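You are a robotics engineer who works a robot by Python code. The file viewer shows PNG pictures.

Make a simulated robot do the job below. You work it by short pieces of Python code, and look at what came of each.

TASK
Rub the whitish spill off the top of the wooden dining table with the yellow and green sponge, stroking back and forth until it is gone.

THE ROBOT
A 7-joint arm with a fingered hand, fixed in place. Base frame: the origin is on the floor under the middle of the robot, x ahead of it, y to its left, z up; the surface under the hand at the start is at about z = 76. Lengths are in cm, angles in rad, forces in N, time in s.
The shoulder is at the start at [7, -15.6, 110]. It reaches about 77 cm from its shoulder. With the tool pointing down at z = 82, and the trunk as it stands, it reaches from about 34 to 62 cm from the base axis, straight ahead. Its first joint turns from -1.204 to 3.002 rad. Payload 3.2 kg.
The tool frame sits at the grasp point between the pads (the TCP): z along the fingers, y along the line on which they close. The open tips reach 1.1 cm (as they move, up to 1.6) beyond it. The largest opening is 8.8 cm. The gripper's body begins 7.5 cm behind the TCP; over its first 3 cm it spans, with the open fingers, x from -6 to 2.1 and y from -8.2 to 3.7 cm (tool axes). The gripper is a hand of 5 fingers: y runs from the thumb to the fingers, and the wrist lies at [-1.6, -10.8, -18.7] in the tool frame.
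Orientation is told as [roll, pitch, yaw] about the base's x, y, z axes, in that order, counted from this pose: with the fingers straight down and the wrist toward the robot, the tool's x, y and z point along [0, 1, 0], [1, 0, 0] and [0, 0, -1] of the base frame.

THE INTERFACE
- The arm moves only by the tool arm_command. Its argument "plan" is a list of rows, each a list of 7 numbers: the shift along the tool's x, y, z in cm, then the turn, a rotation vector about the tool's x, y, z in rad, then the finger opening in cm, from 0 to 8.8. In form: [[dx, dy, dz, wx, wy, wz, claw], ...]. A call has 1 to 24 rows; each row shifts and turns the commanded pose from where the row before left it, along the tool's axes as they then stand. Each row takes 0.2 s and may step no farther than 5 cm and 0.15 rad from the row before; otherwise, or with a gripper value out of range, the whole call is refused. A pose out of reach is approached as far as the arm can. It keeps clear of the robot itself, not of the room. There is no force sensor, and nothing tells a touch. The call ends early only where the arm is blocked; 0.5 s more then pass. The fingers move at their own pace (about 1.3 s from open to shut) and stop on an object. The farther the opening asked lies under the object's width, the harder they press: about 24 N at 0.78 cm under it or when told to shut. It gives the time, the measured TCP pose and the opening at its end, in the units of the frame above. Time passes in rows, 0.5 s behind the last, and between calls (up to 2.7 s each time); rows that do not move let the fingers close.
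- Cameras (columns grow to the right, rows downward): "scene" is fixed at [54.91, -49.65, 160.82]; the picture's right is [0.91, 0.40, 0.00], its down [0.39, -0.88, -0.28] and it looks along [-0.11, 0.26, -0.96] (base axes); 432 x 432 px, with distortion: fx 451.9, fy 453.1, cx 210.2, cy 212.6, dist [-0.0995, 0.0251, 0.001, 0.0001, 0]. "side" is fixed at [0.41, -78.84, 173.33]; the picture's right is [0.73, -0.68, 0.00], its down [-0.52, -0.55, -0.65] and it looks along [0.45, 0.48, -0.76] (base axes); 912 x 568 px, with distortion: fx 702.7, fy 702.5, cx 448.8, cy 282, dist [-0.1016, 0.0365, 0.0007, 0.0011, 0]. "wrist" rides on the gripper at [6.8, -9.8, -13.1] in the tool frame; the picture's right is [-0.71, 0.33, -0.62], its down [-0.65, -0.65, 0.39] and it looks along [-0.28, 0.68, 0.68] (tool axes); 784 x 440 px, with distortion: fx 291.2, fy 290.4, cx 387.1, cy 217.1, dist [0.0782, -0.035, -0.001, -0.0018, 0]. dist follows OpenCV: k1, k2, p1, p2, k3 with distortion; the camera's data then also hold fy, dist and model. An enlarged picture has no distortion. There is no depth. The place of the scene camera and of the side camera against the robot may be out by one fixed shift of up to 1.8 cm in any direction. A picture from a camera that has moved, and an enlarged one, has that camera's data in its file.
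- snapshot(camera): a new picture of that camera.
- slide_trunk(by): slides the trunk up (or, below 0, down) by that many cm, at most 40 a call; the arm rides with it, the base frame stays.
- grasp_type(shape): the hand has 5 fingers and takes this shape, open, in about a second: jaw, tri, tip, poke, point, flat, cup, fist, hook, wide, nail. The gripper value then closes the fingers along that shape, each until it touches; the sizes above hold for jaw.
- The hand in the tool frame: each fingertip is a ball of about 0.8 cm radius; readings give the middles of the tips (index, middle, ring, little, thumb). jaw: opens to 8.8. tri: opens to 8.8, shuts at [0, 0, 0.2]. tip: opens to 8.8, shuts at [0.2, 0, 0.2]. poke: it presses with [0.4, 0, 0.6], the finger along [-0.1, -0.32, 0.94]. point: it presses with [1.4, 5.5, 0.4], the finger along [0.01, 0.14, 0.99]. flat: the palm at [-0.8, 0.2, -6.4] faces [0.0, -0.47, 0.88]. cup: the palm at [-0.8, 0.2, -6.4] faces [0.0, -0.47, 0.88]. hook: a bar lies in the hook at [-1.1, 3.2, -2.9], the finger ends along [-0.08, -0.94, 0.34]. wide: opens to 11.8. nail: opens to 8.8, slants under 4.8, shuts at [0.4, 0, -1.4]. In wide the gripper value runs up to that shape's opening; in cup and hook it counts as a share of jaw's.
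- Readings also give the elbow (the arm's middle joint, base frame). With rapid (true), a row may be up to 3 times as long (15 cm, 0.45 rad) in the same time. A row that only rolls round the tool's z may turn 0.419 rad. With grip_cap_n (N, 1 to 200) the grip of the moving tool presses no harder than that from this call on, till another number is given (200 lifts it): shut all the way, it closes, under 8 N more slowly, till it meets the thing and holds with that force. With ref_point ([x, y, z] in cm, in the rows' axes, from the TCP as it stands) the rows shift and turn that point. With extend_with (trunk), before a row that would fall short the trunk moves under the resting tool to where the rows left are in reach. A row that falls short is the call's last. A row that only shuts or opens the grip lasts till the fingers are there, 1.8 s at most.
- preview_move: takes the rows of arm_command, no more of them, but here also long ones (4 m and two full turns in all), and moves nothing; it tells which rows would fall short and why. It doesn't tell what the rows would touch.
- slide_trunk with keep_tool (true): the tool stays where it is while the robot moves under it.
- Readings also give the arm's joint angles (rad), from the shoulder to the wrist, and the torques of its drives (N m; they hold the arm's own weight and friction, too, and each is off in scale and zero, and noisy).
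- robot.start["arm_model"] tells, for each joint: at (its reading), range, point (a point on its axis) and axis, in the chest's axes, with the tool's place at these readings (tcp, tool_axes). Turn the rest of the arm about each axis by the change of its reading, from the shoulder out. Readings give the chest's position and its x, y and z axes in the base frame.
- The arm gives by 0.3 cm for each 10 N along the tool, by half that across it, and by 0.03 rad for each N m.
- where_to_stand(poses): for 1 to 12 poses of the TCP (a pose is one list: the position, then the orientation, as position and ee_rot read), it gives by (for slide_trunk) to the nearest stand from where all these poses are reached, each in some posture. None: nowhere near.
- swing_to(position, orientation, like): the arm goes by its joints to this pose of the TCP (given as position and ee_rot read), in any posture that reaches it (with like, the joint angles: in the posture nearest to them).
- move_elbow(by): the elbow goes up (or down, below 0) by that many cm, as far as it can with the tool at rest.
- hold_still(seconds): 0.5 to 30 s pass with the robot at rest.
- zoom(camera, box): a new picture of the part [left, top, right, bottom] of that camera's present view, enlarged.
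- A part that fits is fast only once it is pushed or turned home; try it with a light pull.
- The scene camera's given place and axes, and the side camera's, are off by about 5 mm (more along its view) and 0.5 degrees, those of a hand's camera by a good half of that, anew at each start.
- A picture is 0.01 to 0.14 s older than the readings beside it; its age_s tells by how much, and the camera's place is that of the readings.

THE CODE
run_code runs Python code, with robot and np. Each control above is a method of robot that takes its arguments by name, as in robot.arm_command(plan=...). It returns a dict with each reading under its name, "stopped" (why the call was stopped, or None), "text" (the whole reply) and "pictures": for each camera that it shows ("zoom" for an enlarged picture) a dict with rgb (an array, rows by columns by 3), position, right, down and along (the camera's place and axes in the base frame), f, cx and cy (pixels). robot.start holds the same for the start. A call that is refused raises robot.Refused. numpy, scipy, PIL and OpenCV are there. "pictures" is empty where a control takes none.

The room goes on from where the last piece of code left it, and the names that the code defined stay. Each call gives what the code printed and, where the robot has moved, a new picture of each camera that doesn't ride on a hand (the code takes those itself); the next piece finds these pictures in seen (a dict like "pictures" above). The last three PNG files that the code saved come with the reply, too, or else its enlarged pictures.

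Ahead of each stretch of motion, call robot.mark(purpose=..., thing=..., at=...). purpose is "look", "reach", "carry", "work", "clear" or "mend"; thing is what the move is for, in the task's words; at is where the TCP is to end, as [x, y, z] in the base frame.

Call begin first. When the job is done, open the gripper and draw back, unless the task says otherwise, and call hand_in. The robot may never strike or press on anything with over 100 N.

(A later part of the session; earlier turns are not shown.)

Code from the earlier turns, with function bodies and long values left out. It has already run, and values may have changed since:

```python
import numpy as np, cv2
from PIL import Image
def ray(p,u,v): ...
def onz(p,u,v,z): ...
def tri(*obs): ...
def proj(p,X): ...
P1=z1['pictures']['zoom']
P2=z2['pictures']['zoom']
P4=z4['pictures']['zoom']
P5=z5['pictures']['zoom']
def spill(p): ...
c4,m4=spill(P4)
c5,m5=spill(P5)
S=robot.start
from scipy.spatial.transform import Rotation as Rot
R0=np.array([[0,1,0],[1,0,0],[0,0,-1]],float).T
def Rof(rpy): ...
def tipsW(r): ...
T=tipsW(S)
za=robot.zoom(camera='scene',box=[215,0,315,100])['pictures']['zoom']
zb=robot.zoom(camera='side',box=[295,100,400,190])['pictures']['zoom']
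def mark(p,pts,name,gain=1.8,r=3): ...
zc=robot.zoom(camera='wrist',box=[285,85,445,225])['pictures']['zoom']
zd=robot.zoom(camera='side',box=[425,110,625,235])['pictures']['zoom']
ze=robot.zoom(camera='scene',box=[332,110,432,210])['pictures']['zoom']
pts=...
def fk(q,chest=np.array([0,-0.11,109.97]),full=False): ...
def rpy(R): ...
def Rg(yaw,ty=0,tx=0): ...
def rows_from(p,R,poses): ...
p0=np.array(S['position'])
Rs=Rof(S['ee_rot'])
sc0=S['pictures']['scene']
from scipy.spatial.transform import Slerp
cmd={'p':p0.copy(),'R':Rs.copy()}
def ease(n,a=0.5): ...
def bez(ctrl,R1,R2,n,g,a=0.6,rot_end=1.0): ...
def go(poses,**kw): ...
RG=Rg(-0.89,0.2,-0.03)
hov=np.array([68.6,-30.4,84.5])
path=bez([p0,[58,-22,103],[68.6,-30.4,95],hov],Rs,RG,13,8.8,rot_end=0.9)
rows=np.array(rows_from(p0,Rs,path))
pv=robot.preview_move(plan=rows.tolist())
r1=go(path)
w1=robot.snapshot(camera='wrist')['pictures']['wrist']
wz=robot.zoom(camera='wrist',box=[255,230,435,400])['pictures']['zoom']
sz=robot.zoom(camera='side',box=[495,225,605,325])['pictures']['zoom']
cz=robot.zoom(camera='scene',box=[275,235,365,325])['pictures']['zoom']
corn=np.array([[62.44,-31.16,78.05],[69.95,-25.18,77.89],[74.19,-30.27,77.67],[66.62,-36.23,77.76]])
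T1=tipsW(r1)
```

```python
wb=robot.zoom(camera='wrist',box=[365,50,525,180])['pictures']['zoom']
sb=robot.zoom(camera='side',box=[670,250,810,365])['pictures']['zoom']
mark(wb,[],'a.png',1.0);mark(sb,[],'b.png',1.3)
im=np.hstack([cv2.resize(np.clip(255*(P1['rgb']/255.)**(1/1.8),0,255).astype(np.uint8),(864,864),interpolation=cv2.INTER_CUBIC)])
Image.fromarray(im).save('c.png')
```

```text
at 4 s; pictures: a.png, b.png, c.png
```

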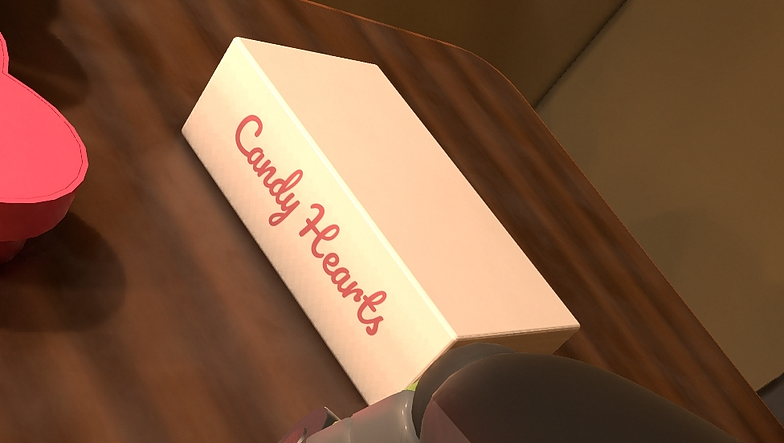

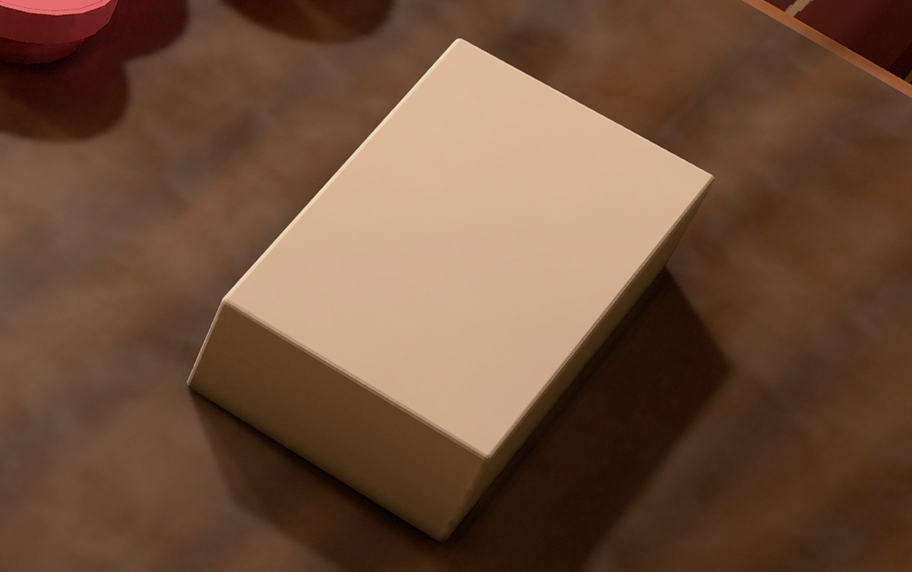

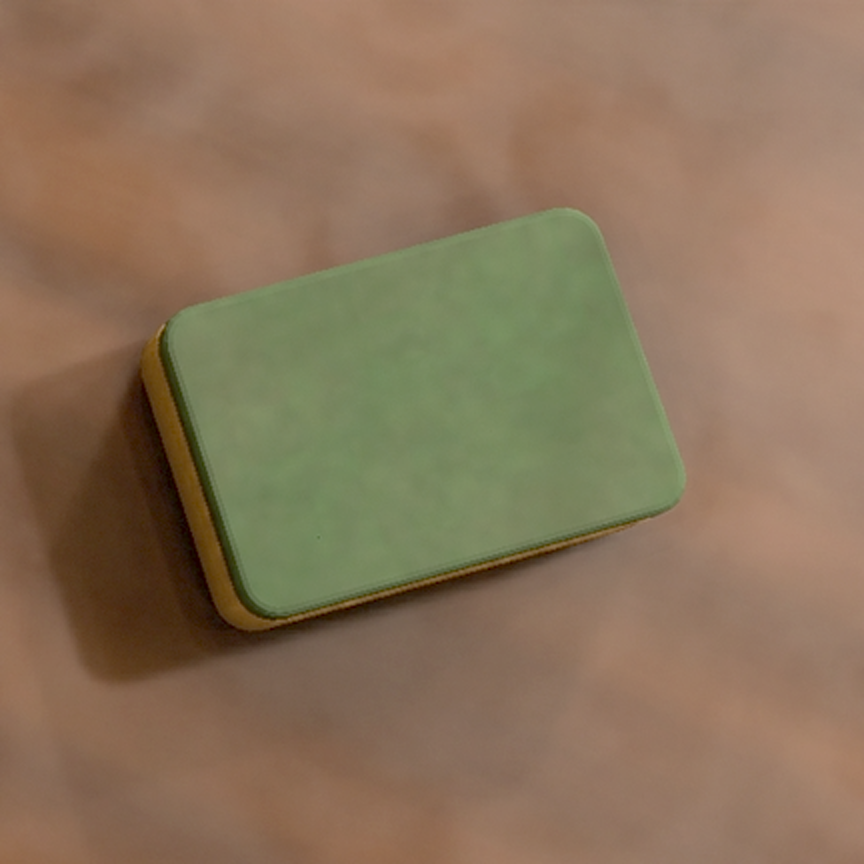

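```python
from scipy.optimize import least_squares
def corr(p,kind,x):
    q=dict(p);A=np.array([p['right'],p['down'],p['along']],float).T
    if kind=='w':
        q['position']=p['position']+A@x[15:18];A=A@Rot.from_rotvec(x[18:21]).as_matrix()
    else:
        o=3 if kind=='c' else 9
        q['position']=p['position']+x[0:3]+A@x[o:o+3];A=A@Rot.from_rotvec(x[o+3:o+6]).as_matrix()
    q['right'],q['down'],q['along']=A.T;return q
F={}
for k,(a,b,c) in pts.items(): F[k]=[(zc,'w',a,3),(zd,'s',b,3),(ze,'c',c,3)]
F['pen1']=[(zc,'w',(511,78),3),(zd,'s',(800,93),3)];F['pen2']=[(zc,'w',(473,143),3),(zd,'s',(648,196),3)]
F['A']=[(P1,'c',(88,158),2),(P2,'s',(350,345),3),(wz,'w',(531,384),4)]
F['B']=[(P1,'c',(292,107),2),(P2,'s',(372,119),3),(wz,'w',(232,204),4)]
F['C']=[(P1,'c',(340,249),2),(P2,'s',(574,140),3),(wz,'w',(343,35),4)]
F['D']=[(P1,'c',(129,303),2),(P2,'s',(559,365),3)]
F['bx1']=[(wb,'w',(237,39),2),(sb,'s',(459,40),2)]
F['bx2']=[(wb,'w',(377,65),2),(sb,'s',(712,177),2)]
F['bx3']=[(wb,'w',(578,327),2),(sb,'s',(486,457),2)]
F['bx4']=[(wb,'w',(455,338),2),(sb,'s',(226,299),2)]
F['spill']=[(P4,'c',m4,2),(P5,'s',m5,2)]
K=[(T[4],za,'c',(75,91),4),(T[4],zb,'s',(243,470),6),(T[3],za,'c',(307,251),5),(T[3],zb,'s',(688,304),8),
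   (T1[4],sz,'s',(278,188),5),(T1[3],cz,'c',(195,329),4),(T1[2],cz,'c',(249,332),4),(T1[0],cz,'c',(353,297),4),(T1[3],sz,'s',(603,305),8),
   (T1[4],wz,'w',(377,315),8),(T[0],zc,'w',(493,372),8)]
names=list(F);X0=np.array([tri(*[(p,*uv) for p,k,uv,s in F[n]])[0] for n in names])
sig=np.array([1,1,1]+[.35,.35,.7,.006,.006,.006]*2+[.2,.2,.3,.004,.004,.004])
def res(v):
    x=v[:21];X=v[21:].reshape(-1,3);r=list(x/sig)
    for n,Xi in zip(names,X):
        for p,k,uv,s in F[n]: r+=list((proj(corr(p,k,x),Xi)-uv)/s)
    for Xi,p,k,uv,s in K: r+=list((proj(corr(p,k,x),Xi)-uv)/s)
    zz=X[[names.index(n) for n in 'ABCD'],2];r+=list((zz-zz.mean())/0.05)
    zz=X[[names.index('bx%d'%n) for n in (1,2,3,4)],2];r+=list((zz-zz.mean())/0.05)
    return np.array(r)
sol=least_squares(res,np.r_[np.zeros(21),X0.ravel()],loss='soft_l1',x_scale=np.r_[sig,np.ones(X0.size)*.3])
xc=sol.x[:21];XX=dict(zip(names,sol.x[21:].reshape(-1,3)))
print(xc/sig);print(sol.fun[21:])
for n in names: print(n,XX[n])
C4=np.array([XX[n] for n in 'ABCD']);print(C4.mean(0),[np.linalg.norm(C4[i]-C4[i-1]) for i in range(4)])
d=(C4[1]-C4[0]+C4[2]-C4[3]);print(np.arctan2(d[1],d[0])-np.pi/2)
print('box bottom',[onz(corr(wb,'w',xc),182,131,z) for z in (75.5,76,76.5)],[onz(corr(sb,'s',xc),188,385,z) for z in (75.5,76,76.5)],[onz(corr(sb,'s',xc),444,541,z) for z in (75.5,76,76.5)])
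```

```text
[-0.05  0.12 -0.53 -0.37  0.35  0.78 -0.02 -0.09  1.03 -0.12 -0.53  0.22
  0.89 -0.58 -0.3   1.18  0.62 -0.6  -1.94  0.48 -0.26]
[-0.64  0.8   0.47 -0.64 -0.07 -0.04 -0.18  0.13 -0.13 -0.45 -0.11  0.4
  0.16  0.17 -0.06  0.32  0.32 -0.3   0.53 -0.32 -0.26  0.79  0.3  -0.13
 -0.03  0.05  0.   -0.03  0.23 -0.47 -0.06  0.29 -0.71  1.59  0.05 -1.32
 -0.81  0.67 -0.13 -0.11  0.79 -0.38 -0.05  0.56  0.4  -0.3  -0.31  0.2
  1.07 -0.38  0.62  0.47 -0.94  0.59 -0.07  0.07  0.03  0.01 -0.53  0.65
  0.18 -0.02  0.25 -0.22 -0.08 -0.04  0.24 -0.3  -0.15  0.   -0.03 -0.42
  0.34  0.1  -0.03 -0.15 -0.16  0.05  0.11  0.67  0.13 -0.19 -0.54 -0.04
 -0.13  0.21 -0.09 -1.18 -1.07 -0.19  0.54  0.48 -0.04 -0.78  1.03 -0.64
  0.05 -0.07 -0.18  0.2   0.05  0.35 -0.19 -0.21]
bot [68.06 -7.34 76.61]
t1 [67.9  -7.33 85.6 ]
t2 [69.72  0.   85.69]
t3 [ 80.5  -10.63  85.75]
pen1 [112.74  -7.73  77.16]
pen2 [100.65  -8.2   77.53]
A [ 62.18 -31.29  79.27]
B [ 69.14 -25.8   79.27]
C [ 72.86 -30.52  79.26]
D [ 65.82 -36.    79.28]
bx1 [ 97.36 -51.92  81.09]
bx2 [ 98.05 -61.66  81.1 ]
bx3 [ 81.34 -62.78  81.08]
bx4 [ 80.73 -53.07  81.08]
spill [ 44.89 -48.94  76.14]
[ 67.5  -30.9   79.27] [np.float64(5.950661180793329), np.float64(8.865967184171904), np.float64(6.007759412114141), np.float64(8.91455982497558)]
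-0.9062193343303292
box bottom [array([ 98.58, -53.05,  75.5 ]), array([ 97.86, -52.33,  76.  ]), array([ 97.13, -51.61,  76.5 ])] [array([ 81.28, -52.86,  75.5 ]), array([ 80.86, -53.  ,  76.  ]), array([ 80.45, -53.13,  76.5 ])] [array([ 82.04, -62.77,  75.5 ]), array([ 81.62, -62.85,  76.  ]), array([ 81.2 , -62.93,  76.5 ])]
at 4 s; pictures: none, as the robot has not moved
```

```python
RG=Rg(-0.905,0.2,-0.03)
pg=np.array([67.92,-30.62,78.4])
path=bez([cmd['p'],[67.92,-30.62,83],[67.92,-30.62,81],pg],cmd['R'],RG,5,8.8,a=0.8,rot_end=0.6)
pv=robot.preview_move(plan=rows_from(cmd['p'],cmd['R'],path));print(pv['text'])
assert 'every row is in reach' in pv['text']
robot.mark(purpose='reach',thing='yellow and green sponge',at=pg.tolist())
r2=go(path+[(pg,RG,8.8),(pg,RG,0)])
print(tipsW(r2))
wz2=robot.zoom(camera='wrist',box=[270,150,500,400])['pictures']['zoom']
sz2=robot.zoom(camera='side',box=[495,240,605,335])['pictures']['zoom']
mark(wz2,[],'a.png',1.2);mark(sz2,[],'b.png',2)
```

```text
every row is in reach
fingertips at the last pose, as now bent (base frame): [[71.6, -33.9, 78.9], [70.4, -35.2, 78.1], [68.8, -36.3, 78.2], [66.9, -37.2, 79.6], [64.7, -26.4, 78.1]]
clock: 6.9
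position: [67.89, -30.55, 78.35]
ee_rot: [0.195, -0.026, -0.909]
finger_gap: 6.58
shape: jaw
fingertips: [[0.9, 5.02, -0.21], [-0.97, 3.13, 0.33], [-2.74, 2.98, 0.03], [-4.44, 4.14, -1.72], [0.15, -4.02, 0.29]]
joint angles: [1.653, 0.522, 0.742, 0.869, 1.391, 0.702, -1.482]
joint torques: [11.53, -1.35, 4.26, -4.38, -0.39, -0.13, 0.09]
elbow: [29.56, -26.34, 109.64]
joints allow a turn about the tool's z of: [0.349, -0.524]
trunk travel left (down, up): [-72.5, 11.5]
chest position: [0.14, -0.16, 109.98]
chest axes: [[1.0, 0.0, -0.0012], [0.0, 1.0, 0.0014], [0.0012, -0.0014, 1.0]]
cmd [ 67.92 -30.62  78.4 ] [ 0.2  -0.03 -0.91]
[[ 71.63 -33.98  78.86]
 [ 69.12 -33.57  77.92]
 [ 67.61 -34.56  77.87]
 [ 66.72 -36.68  79.28]
 [ 65.58 -27.26  77.99]]
at 7 s; pictures: scene, side, a.png, b.png
```

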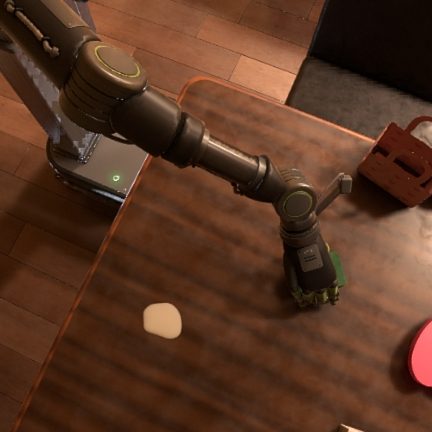

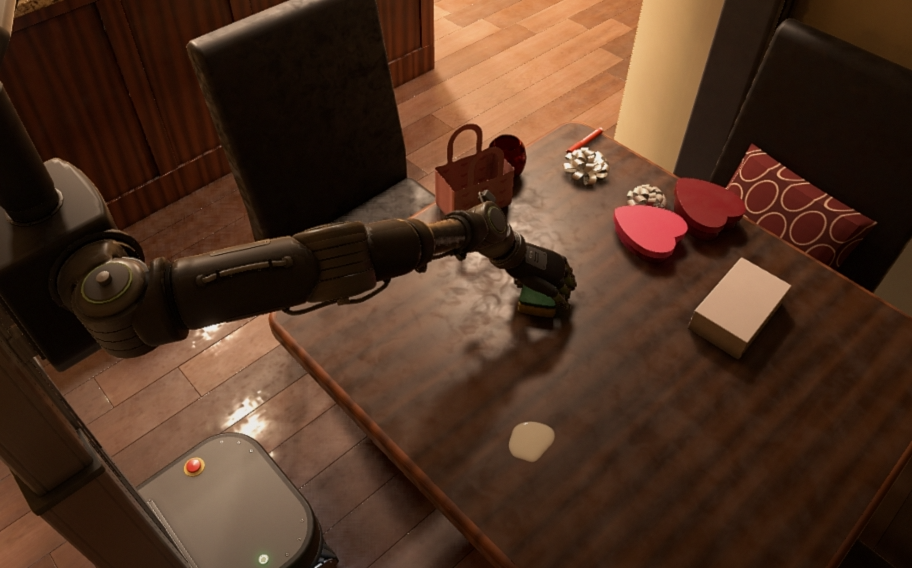

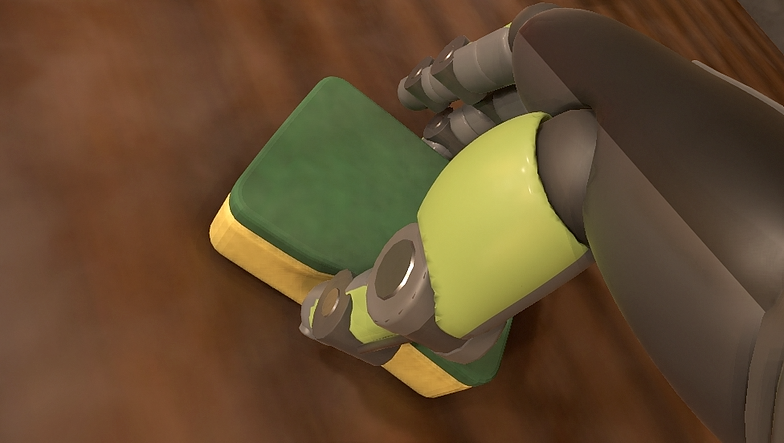

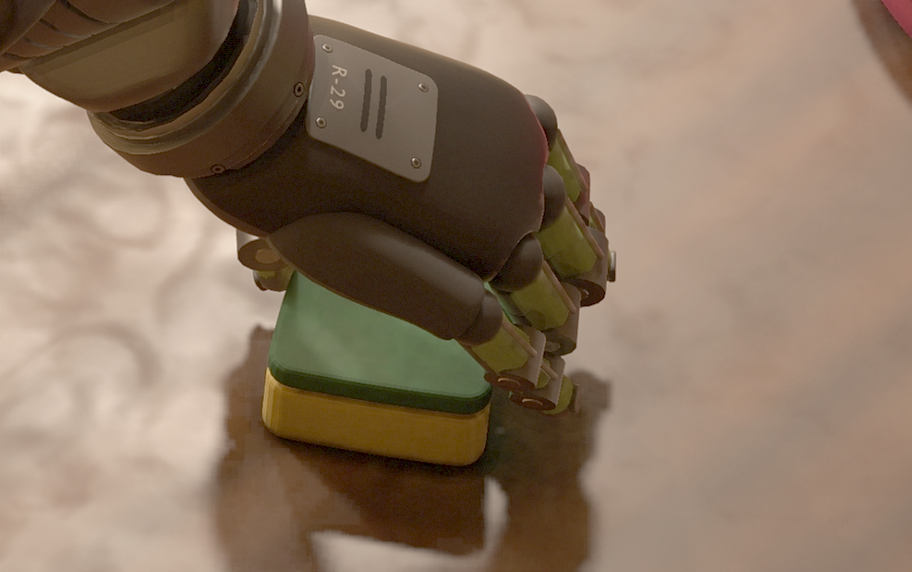

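```python
W=corr(wz2,'w',xc);Sd=corr(sz2,'s',xc)
for n,uv in (('A',(487,381)),('B',(234,203)),('C',(329,78))): print(n,onz(W,*uv,79.27),XX[n])
for n,uv in (('A',(273,365)),('D',(486,394))): print(n,onz(Sd,*uv,79.27),XX[n])
print('A',tri((W,487,381),(Sd,273,365)))
cz2=robot.zoom(camera='scene',box=[275,235,365,325])
print(cz2['text'])
cz2=cz2['pictures']['zoom']
mark(corr(cz2,'c',xc),list(tipsW(r2))+list(C4),'c.png',2)
Image.open('c.png').resize((864,864),Image.LANCZOS).save('c.png')
mark(W,list(tipsW(r2))+list(C4),'a.png',1.2);mark(Sd,list(tipsW(r2))+list(C4),'b.png',2)
```

```text
A [ 61.78 -30.44  79.27] [ 62.18 -31.29  79.27]
B [ 69.03 -25.46  79.27] [ 69.14 -25.8   79.27]
C [ 72.52 -30.26  79.27] [ 72.86 -30.52  79.26]
A [ 61.73 -30.38  79.27] [ 62.18 -31.29  79.27]
D [ 65.4  -35.28  79.27] [ 65.82 -36.    79.28]
A (array([ 61.75, -30.41,  79.28]), [0.04, 0.04])
4.67 times; it has an f, cx and cy of its own
at 7 s; pictures: c.png, a.png, b.png
```

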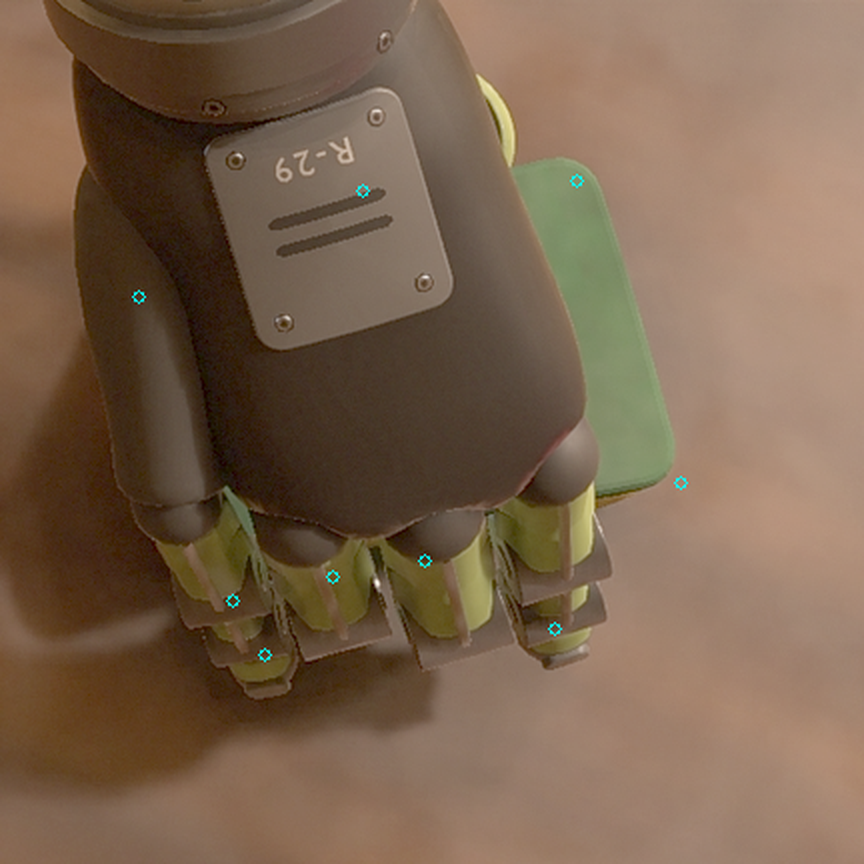

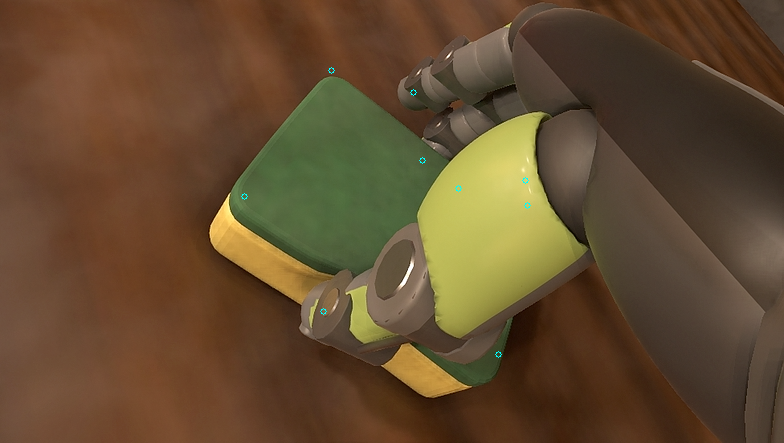

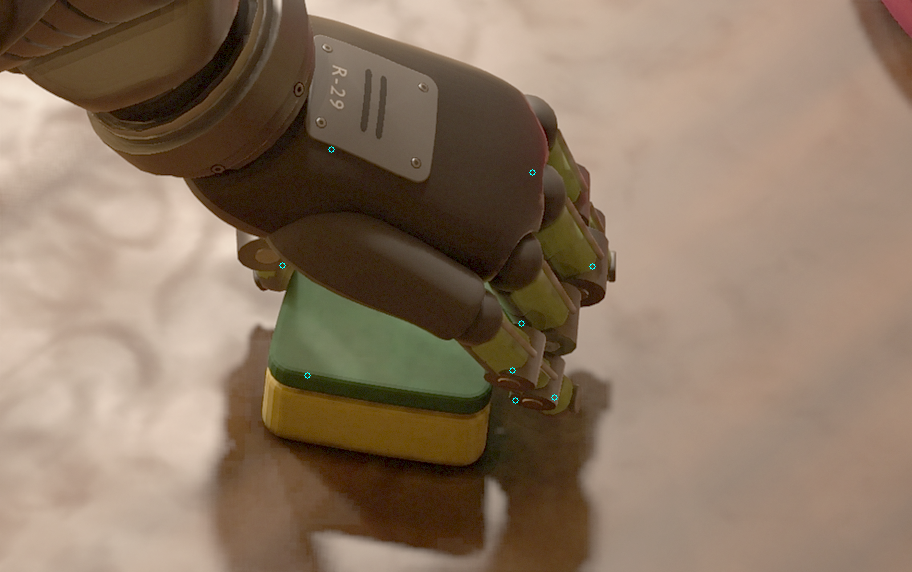

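```python
Wsp=np.array([onz(corr(P4,'c',xc),*q,76.1) for q in c4])
ang=0.607;eL=np.array([np.cos(ang),np.sin(ang),0]);eS=np.array([np.sin(ang),-np.cos(ang),0])
a=Wsp@eL;b=Wsp@eS;print(a.max()-a.min(),b.max()-b.min())
spc=eL*(a.max()+a.min())/2+eS*(b.max()+b.min())/2;print(spc)
off=np.array([0.72,-0.22,0])   # TCP minus sponge centre
def tcp(s,l,z): return spc+off+eS*s+eL*l+np.array([0,0,z])
pe=tcp(-5.5,0,79.8)
path=bez([pg,pg+[0,0,7.5],pe+[4,4,6.5],pe],RG,RG,13,0,a=0.8)
pv=robot.preview_move(plan=rows_from(cmd['p'],cmd['R'],path+[(tcp(-5.5,0,78.1),RG,0),(tcp(6,0,78.1),RG,0)]));print(pv['text'])
assert 'every row is in reach' in pv['text']
print(np.array([p for p,_,_ in path]))
robot.mark(purpose='carry',thing='yellow and green sponge to the whitish spill',at=pe.tolist())
r3=go(path)
wz3=robot.zoom(camera='wrist',box=[270,150,500,400])['pictures']['zoom']
sz3=robot.zoom(camera='side',box=[440,360,590,480])['pictures']['zoom']
mark(wz3,[],'a.png',1.2);mark(sz3,[],'b.png',2)
```

```text
6.774834231938686 6.618680334152273
[ 44.85 -49.13   0.  ]
every row is in reach
fingertips at the last pose, as now bent (base frame): [[52.7, -57.6, 78.6], [50.2, -57.2, 77.7], [48.7, -58.2, 77.8], [47.7, -60.3, 79.1], [46.6, -50.9, 77.8]]
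[[ 67.82 -30.67  79.28]
 [ 67.13 -31.    80.7 ]
 [ 65.53 -31.78  82.13]
 [ 63.16 -32.94  83.24]
 [ 60.28 -34.38  83.97]
 [ 57.11 -36.    84.33]
 [ 53.87 -37.71  84.33]
 [ 50.74 -39.41  83.98]
 [ 47.94 -41.02  83.33]
 [ 45.62 -42.45  82.43]
 [ 43.92 -43.61  81.39]
 [ 42.89 -44.41  80.43]
 [ 42.43 -44.83  79.8 ]]
clock: 10.8
position: [42.5, -44.71, 80.06]
ee_rot: [0.197, -0.03, -0.908]
finger_gap: 0.85
shape: jaw
fingertips: [[0.79, 1.54, 0.22], [-0.64, 0.76, 0.69], [-2.71, 1.24, -0.1], [-4.39, 0.05, -1.33], [0.45, -0.73, -0.24]]
joint angles: [2.34, 2.065, 0.635, 1.953, 0.635, 1.005, -1.922]
joint torques: [2.62, -5.65, 8.11, 4.08, -0.27, -0.34, 0.02]
elbow: [1.18, -38.38, 101.06]
joints allow a turn about the tool's z of: [2.618, -0.524]
trunk travel left (down, up): [-72.5, 11.5]
chest position: [-0.03, -0.2, 110.04]
chest axes: [[1.0, 0.0, 0.0004], [0.0, 1.0, 0.0017], [-0.0004, -0.0017, 1.0]]
cmd [ 42.43 -44.83  79.8 ] [ 0.2  -0.03 -0.91]
at 11 s; pictures: scene, side, a.png, b.png
```

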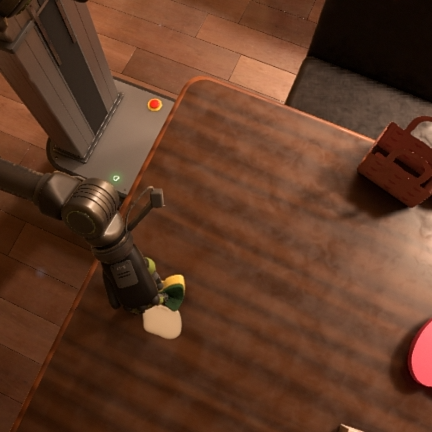

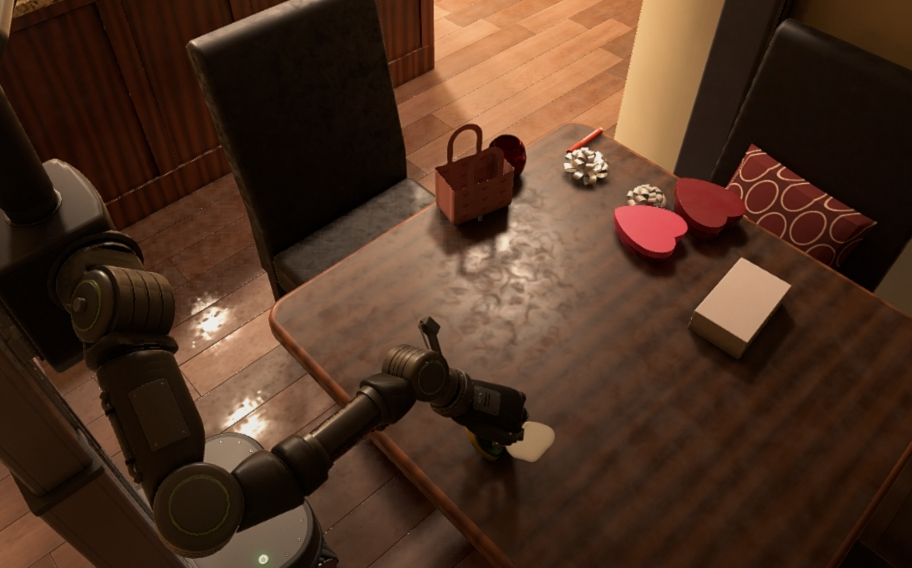

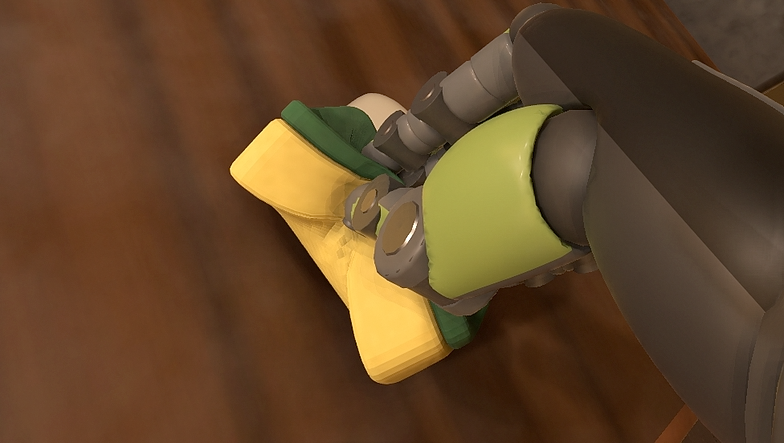

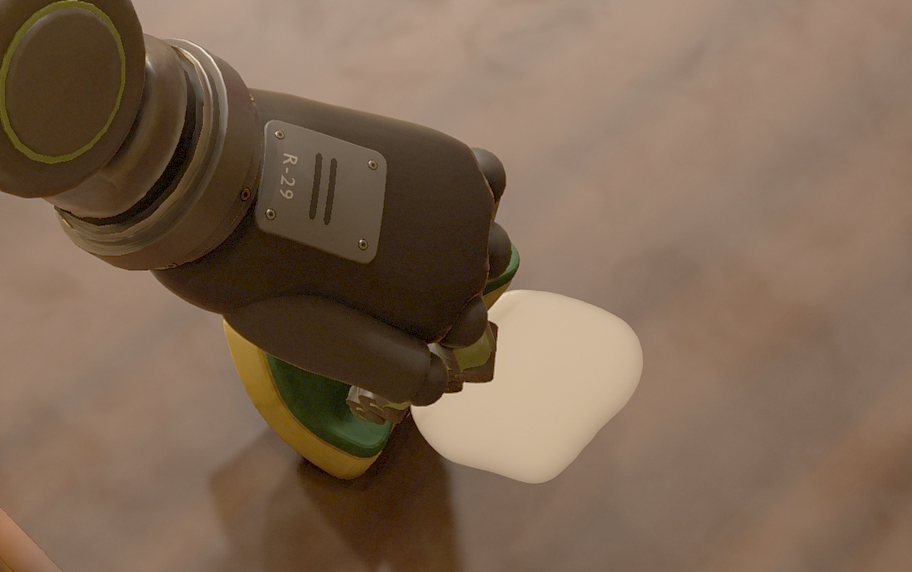

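```python
wz3b=robot.zoom(camera='wrist',box=[310,180,450,380])['pictures']['zoom']
sz3b=robot.zoom(camera='side',box=[450,395,550,475])['pictures']['zoom']
cz3=robot.zoom(camera='scene',box=[115,255,200,340])['pictures']['zoom']
T3=tipsW(r3);print(T3)
mark(corr(wz3b,'w',xc),list(T3),'a.png',1.1);mark(corr(sz3b,'s',xc),list(T3),'b.png',2.2);mark(corr(cz3,'c',xc),list(T3),'c.png',2)
Image.open('c.png').resize((864,864),Image.LANCZOS).save('c.png')
```

```text
[[ 44.09 -45.42  80.05]
 [ 42.59 -45.63  79.28]
 [ 41.16 -47.34  79.67]
 [ 38.92 -47.55  80.51]
 [ 42.36 -43.88  80.36]]
at 11 s; pictures: a.png, b.png, c.png
```

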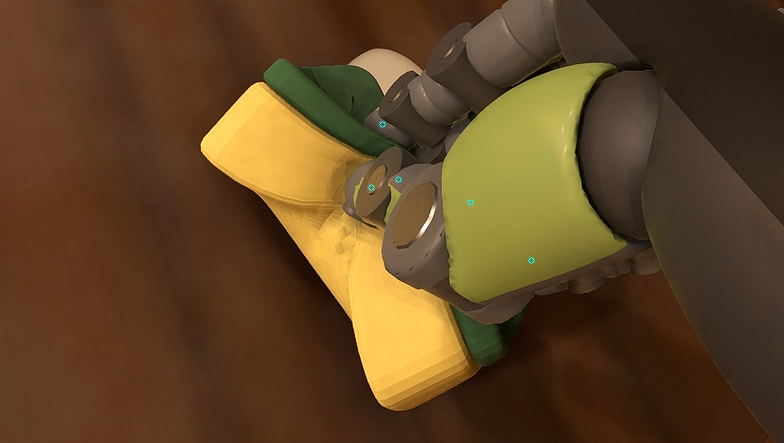

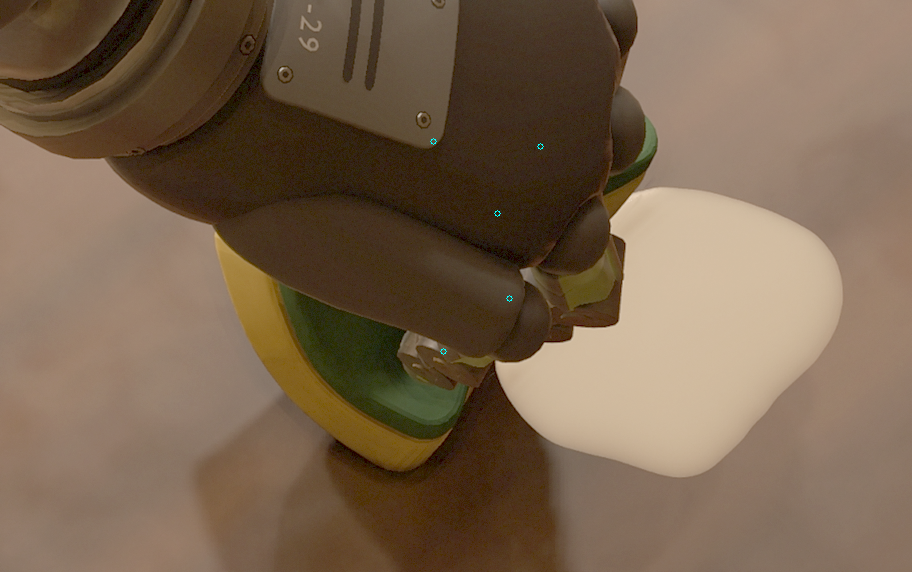

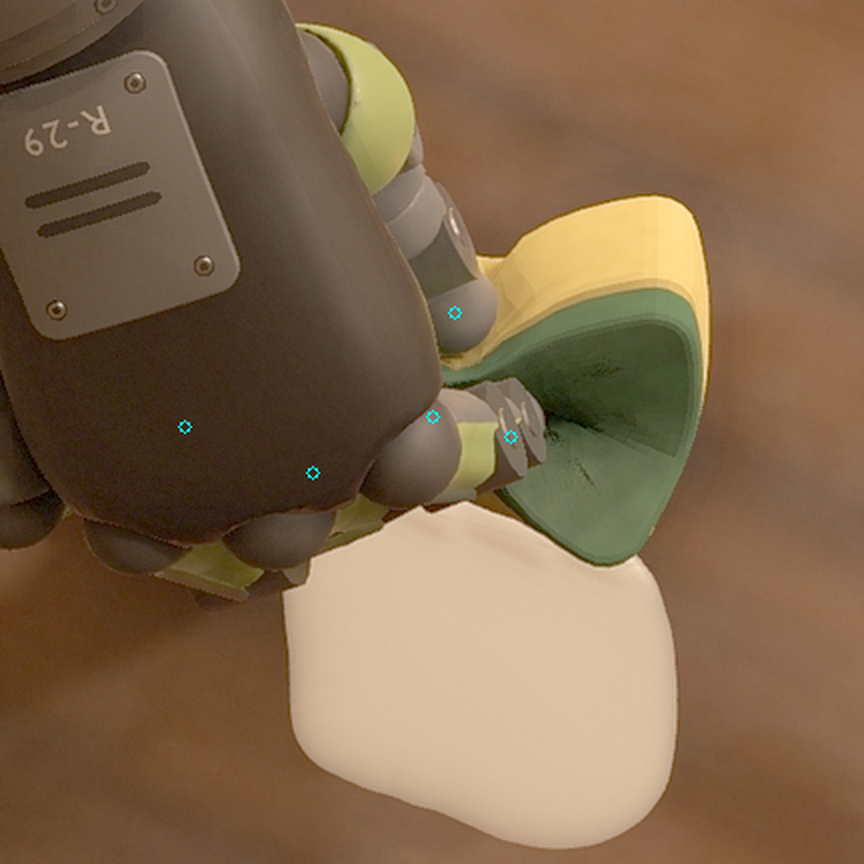

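```python
W=corr(wz3b,'w',xc);Sd=corr(sz3b,'s',xc);Cc=corr(cz3,'c',xc)
Bt,e1=tri((W,279,61),(Cc,682/2,327/2));Bb,e2=tri((W,204,150),(Cc,682/2,203/2))
Ct,e3=tri((W,366,72),(Cc,615/2,560/2),(Sd,652,135))
print('Bt',Bt,e1,'Bb',Bb,e2,'Ct',Ct,e3)
for n,X in (('Bt',Bt),('Bb',Bb),('Ct',Ct)):
    d=X-np.array(r3['position']);print(n,d@eL,d@eS,X[2])
print('tilt top',np.degrees(np.arcsin((Bt-Ct)[2]/np.linalg.norm(Bt-Ct))),np.linalg.norm(Bt-Ct),'side',Bt-Bb,np.linalg.norm(Bt-Bb))
for z in (76,76.5,77): 
    X=onz(Sd,400,470,z);d=X-np.array(r3['position']);print('Db',X,d@eL,d@eS)
for z in (78,79,80,81): 
    X=onz(W,392,408,z);d=X-np.array(r3['position']);print('Ab',X,d@eL,d@eS)
def jac(q):
    p,R=fk(q);J=np.zeros((6,7))
    for i in range(7):
        dq=np.array(q,float);dq[i]+=1e-4;p2,R2=fk(dq);J[:3,i]=(p2-p)/1e-4/100;J[3:,i]=Rot.from_matrix(R2@R.T).as_rotvec()/1e-4
    return J
print(jac(r3['joint angles']))
for r in (S,r1,r2,r3): print(fk(r['joint angles'],np.array(r['chest position']))[0],r['position'])
```

```text
Bt [ 46.15 -42.61  80.95] [0.01, 0.01] Bb [ 44.99 -40.53  79.24] [0.1, 0.1] Ct [ 46.46 -46.59  79.04] [0.16, 0.1, 0.08]
Bt 4.197405256323087 0.3630848514553305 80.9458784136593
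Bb 4.432159721553071 -2.0120582241836225 79.2409923041641
Ct 2.1817609894806624 3.799118223459389 79.03516305420804
tilt top 25.62443526484546 4.418142180693518 side [ 1.16 -2.08  1.7 ] 2.933095793705139
Db [ 38.13 -47.37  76.  ] -5.100158478592442 -0.3090405199575108
Db [ 37.94 -47.53  76.5 ] -5.3516079090548985 -0.28776609293579875
Db [ 37.75 -47.69  77.  ] -5.603057339517365 -0.26649166591408446
Ab [ 37.36 -43.15  78.  ] -3.330128771492589 -4.21296491542474
Ab [ 37.46 -42.59  79.  ] -2.934486538381958 -4.616087880365109
Ab [ 37.55 -42.04  80.  ] -2.5388443052713194 -5.019210845305474
Ab [ 37.65 -41.48  81.  ] -2.143202072160687 -5.422333810245842
[[ 0.3  -0.21  0.17  0.14 -0.02 -0.18  0.03]
 [ 0.   -0.05 -0.22  0.4   0.17 -0.07  0.  ]
 [ 0.35 -0.2   0.41  0.15 -0.06 -0.09  0.02]
 [ 0.    0.7  -0.34  0.1   0.99 -0.1   0.51]
 [-1.   -0.   -0.88 -0.38  0.07  0.85 -0.4 ]
 [ 0.   -0.72 -0.33  0.92 -0.08 -0.51 -0.76]]
[ 44.68  -6.96 106.34] [44.77, -7.14, 106.31]
[ 68.66 -30.16  84.84] [68.65, -30.22, 84.49]
[ 67.92 -30.44  78.66] [67.89, -30.55, 78.35]
[ 42.36 -44.65  80.27] [42.5, -44.71, 80.06]
at 11 s; pictures: none, as the robot has not moved
```

```python
pa=cmd['p'].copy();pb=pa-2.0*eS+np.array([0,0,-0.6])
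n=10
path=[(pa+(pb-pa)*e,RG,float(g)) for e,g in zip(ease(n,0.7),np.linspace(1.5,8.8,n))]
robot.mark(purpose='mend',thing='yellow and green sponge, tipped in the grip',at=pb.tolist())
r4=go(path)
def look(r,sbox=[440,370,580,480],cbox=[100,245,210,355]):
    w=robot.zoom(camera='wrist',box=[270,150,500,400])['pictures']['zoom']
    s=robot.zoom(camera='side',box=sbox)['pictures']['zoom']
    c=robot.zoom(camera='scene',box=cbox)['pictures']['zoom']
    W=corr(w,'w',xc);Sd=corr(s,'s',xc);Cc=corr(c,'c',xc);T_=tipsW(r)
    mark(W,list(T_),'a.png',1.1);mark(Sd,list(T_),'b.png',2);mark(Cc,list(T_),'c.png',1.8)
    Image.open('c.png').resize((864,864),Image.LANCZOS).save('c.png')
    return W,Sd,Cc
W,Sd,Cc=look(r4)
```

```text
clock: 14.4
position: [41.24, -43.08, 79.27]
ee_rot: [0.197, -0.03, -0.909]
finger_gap: 8.55
shape: jaw
fingertips: [[0.95, 4.74, -0.14], [-0.95, 5.05, 0.34], [-2.83, 5.06, -0.05], [-4.48, 4.75, -2.05], [0.03, -5.25, 0.26]]
joint angles: [2.3, 2.112, 0.639, 2.028, 0.579, 1.021, -1.885]
joint torques: [2.86, -5.82, 8.67, 4.24, -0.42, -0.5, 0.04]
elbow: [0.02, -37.8, 100.72]
joints allow a turn about the tool's z of: [0.698, -0.698]
trunk travel left (down, up): [-72.5, 11.5]
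chest position: [-0.0, -0.22, 110.03]
chest axes: [[1.0, 0.0, 0.0001], [0.0, 1.0, 0.0019], [-0.0001, -0.0019, 1.0]]
cmd [ 41.29 -43.19  79.2 ] [ 0.2  -0.03 -0.91]
at 14 s; pictures: scene, side, a.png, b.png, c.png
```

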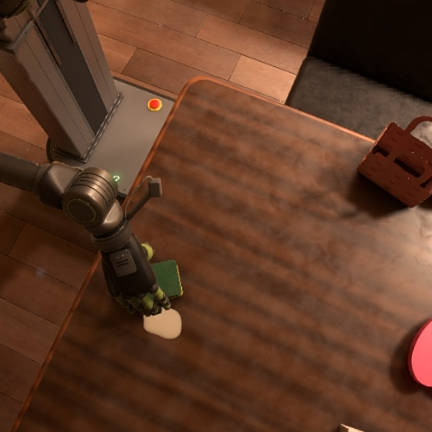

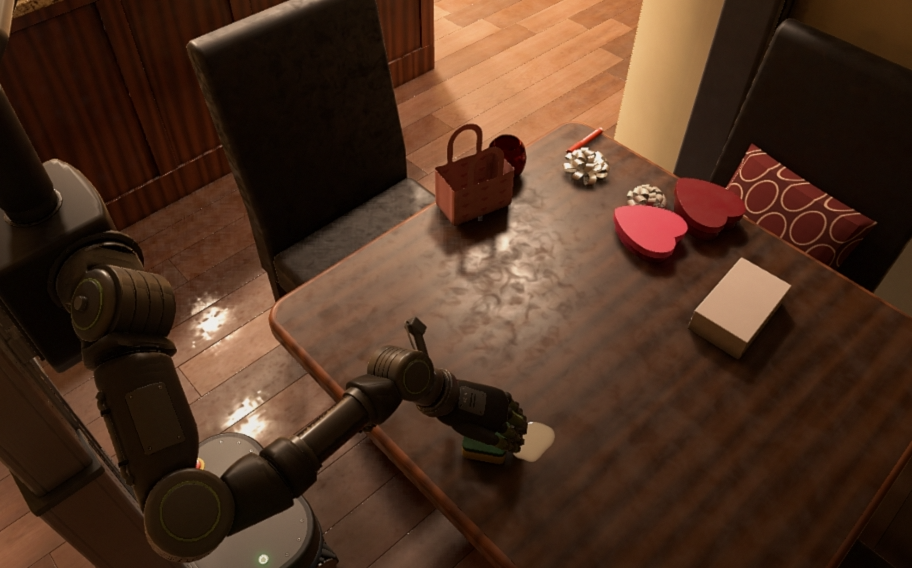

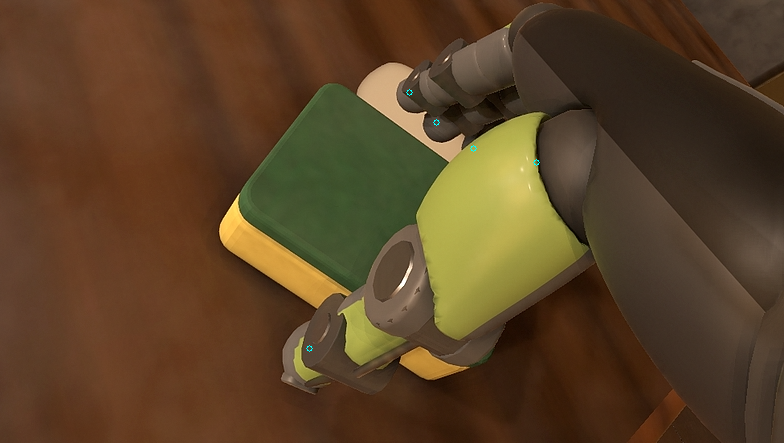

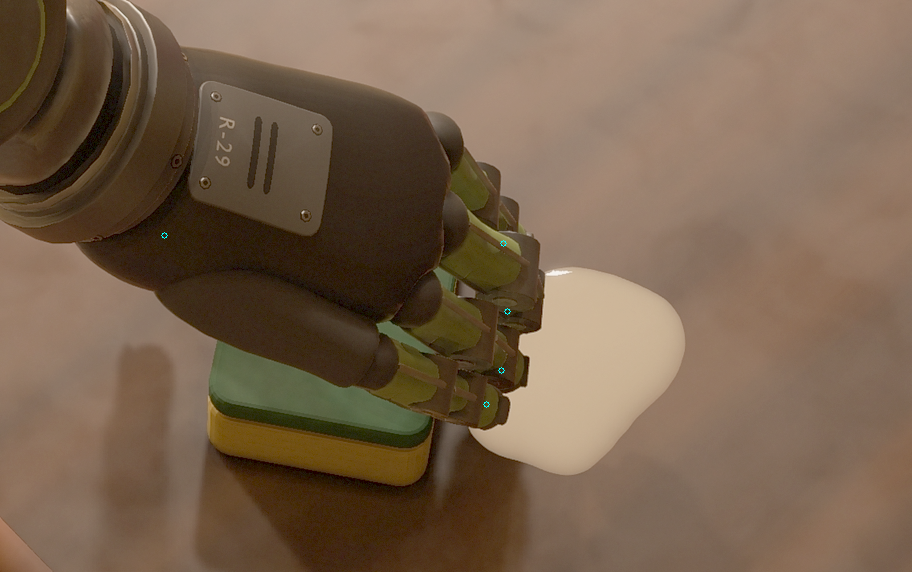

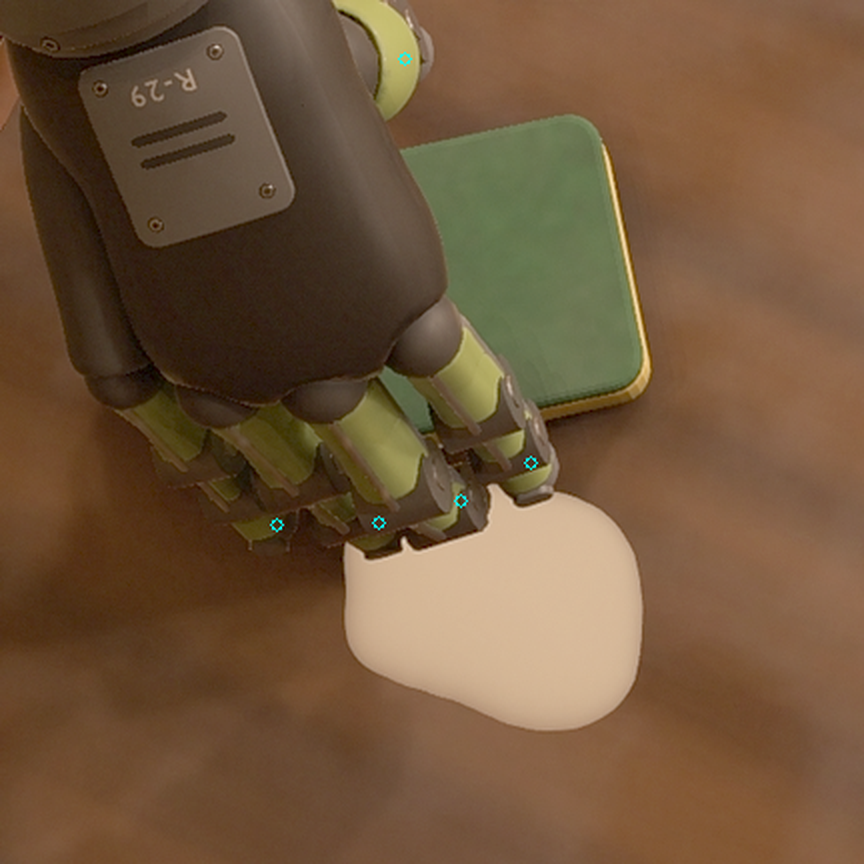

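```python
B=tri((W,244,203),(Cc,592/2,122/2));C=tri((W,330,84),(Cc,635/2,383/2));print(B,C)
A_=onz(Sd,214,397,79.27);D_=onz(Sd,424,428,79.27);B_=onz(W,244,203,79.27);C_=onz(W,330,84,79.27)
print(A_,B_,C_,D_, onz(Cc,592/2,122/2,79.27),onz(Cc,635/2,383/2,79.27))
Q=np.array([A_,B_,C_,D_]);cen=Q.mean(0);d=Q[1]-Q[0]+Q[2]-Q[3];d2=Q[3]-Q[0]+Q[2]-Q[1]
print(cen,np.arctan2(d[1],d[0])-np.pi/2,np.arctan2(d2[1],d2[0]),np.linalg.norm(d)/2,np.linalg.norm(d2)/2)
dd=cen-np.array(r4['position']);print(dd@eL,dd@eS)
```

```text
(array([ 42.68, -38.62,  78.92]), [0.13, 0.13]) (array([ 46.22, -43.63,  78.86]), [0.02, 0.02])
[ 35.35 -43.9   79.27] [ 42.47 -38.56  79.27] [ 46.   -43.3   79.27] [ 39.06 -48.67  79.27] [ 42.83 -38.59  79.27] [ 46.25 -43.67  79.27]
[ 40.72 -43.61  79.27] -0.9198911578459266 -0.9211193669199153 8.838258726885432 5.97808136871663
-0.728473740673742 0.1368243092421044
at 14 s; pictures: none, as the robot has not moved
```

```python
ang=0.651;eL=np.array([np.cos(ang),np.sin(ang),0]);eS=np.array([np.sin(ang),-np.cos(ang),0])
RW=Rg(-0.92,0.06,0.0)
pg2=np.array([40.8,-43.7,0])+0.45*eL+np.array([0,0,78.1])
path=bez([cmd['p'],pg2],cmd['R'],RW,3,8.8,a=0.6)
path=[(p,R,g) for (p,R,_),g in zip(path,(8.8,8.4,8.0))]
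G=4.8
robot.mark(purpose='mend',thing='yellow and green sponge, regrip flat',at=pg2.tolist())
r5=go(path+[(pg2,RW,G)]*4,grip_cap_n=10)
print(tipsW(r5))
W,Sd,Cc=look(r5)
```

```text
clock: 17.3
position: [41.09, -43.35, 78.24]
ee_rot: [0.059, 0.003, -0.919]
finger_gap: 4.24
shape: jaw
fingertips: [[0.92, 2.43, 0.34], [-1.01, 2.83, 0.29], [-2.8, 2.44, 0.1], [-4.44, 2.19, -1.2], [-0.02, -3.57, 0.37]]
joint angles: [2.337, 1.965, 0.55, 1.977, 0.597, 1.126, -1.833]
joint torques: [3.17, -6.28, 7.73, 3.75, -0.26, -0.17, 0.07]
elbow: [3.01, -39.11, 102.57]
joints allow a turn about the tool's z of: [0.349, -0.698]
trunk travel left (down, up): [-72.5, 11.5]
chest position: [0.01, -0.22, 110.03]
chest axes: [[1.0, 0.0, 0.0001], [0.0, 1.0, 0.0019], [-0.0001, -0.0019, 1.0]]
cmd [ 41.16 -43.43  78.1 ] [ 0.06  0.   -0.92]
[[ 43.31 -44.71  77.95]
 [ 42.02 -46.2   77.88]
 [ 40.35 -46.98  77.97]
 [ 38.84 -47.82  79.17]
 [ 38.93 -40.51  77.88]]
at 17 s; pictures: scene, side, a.png, b.png, c.png
```

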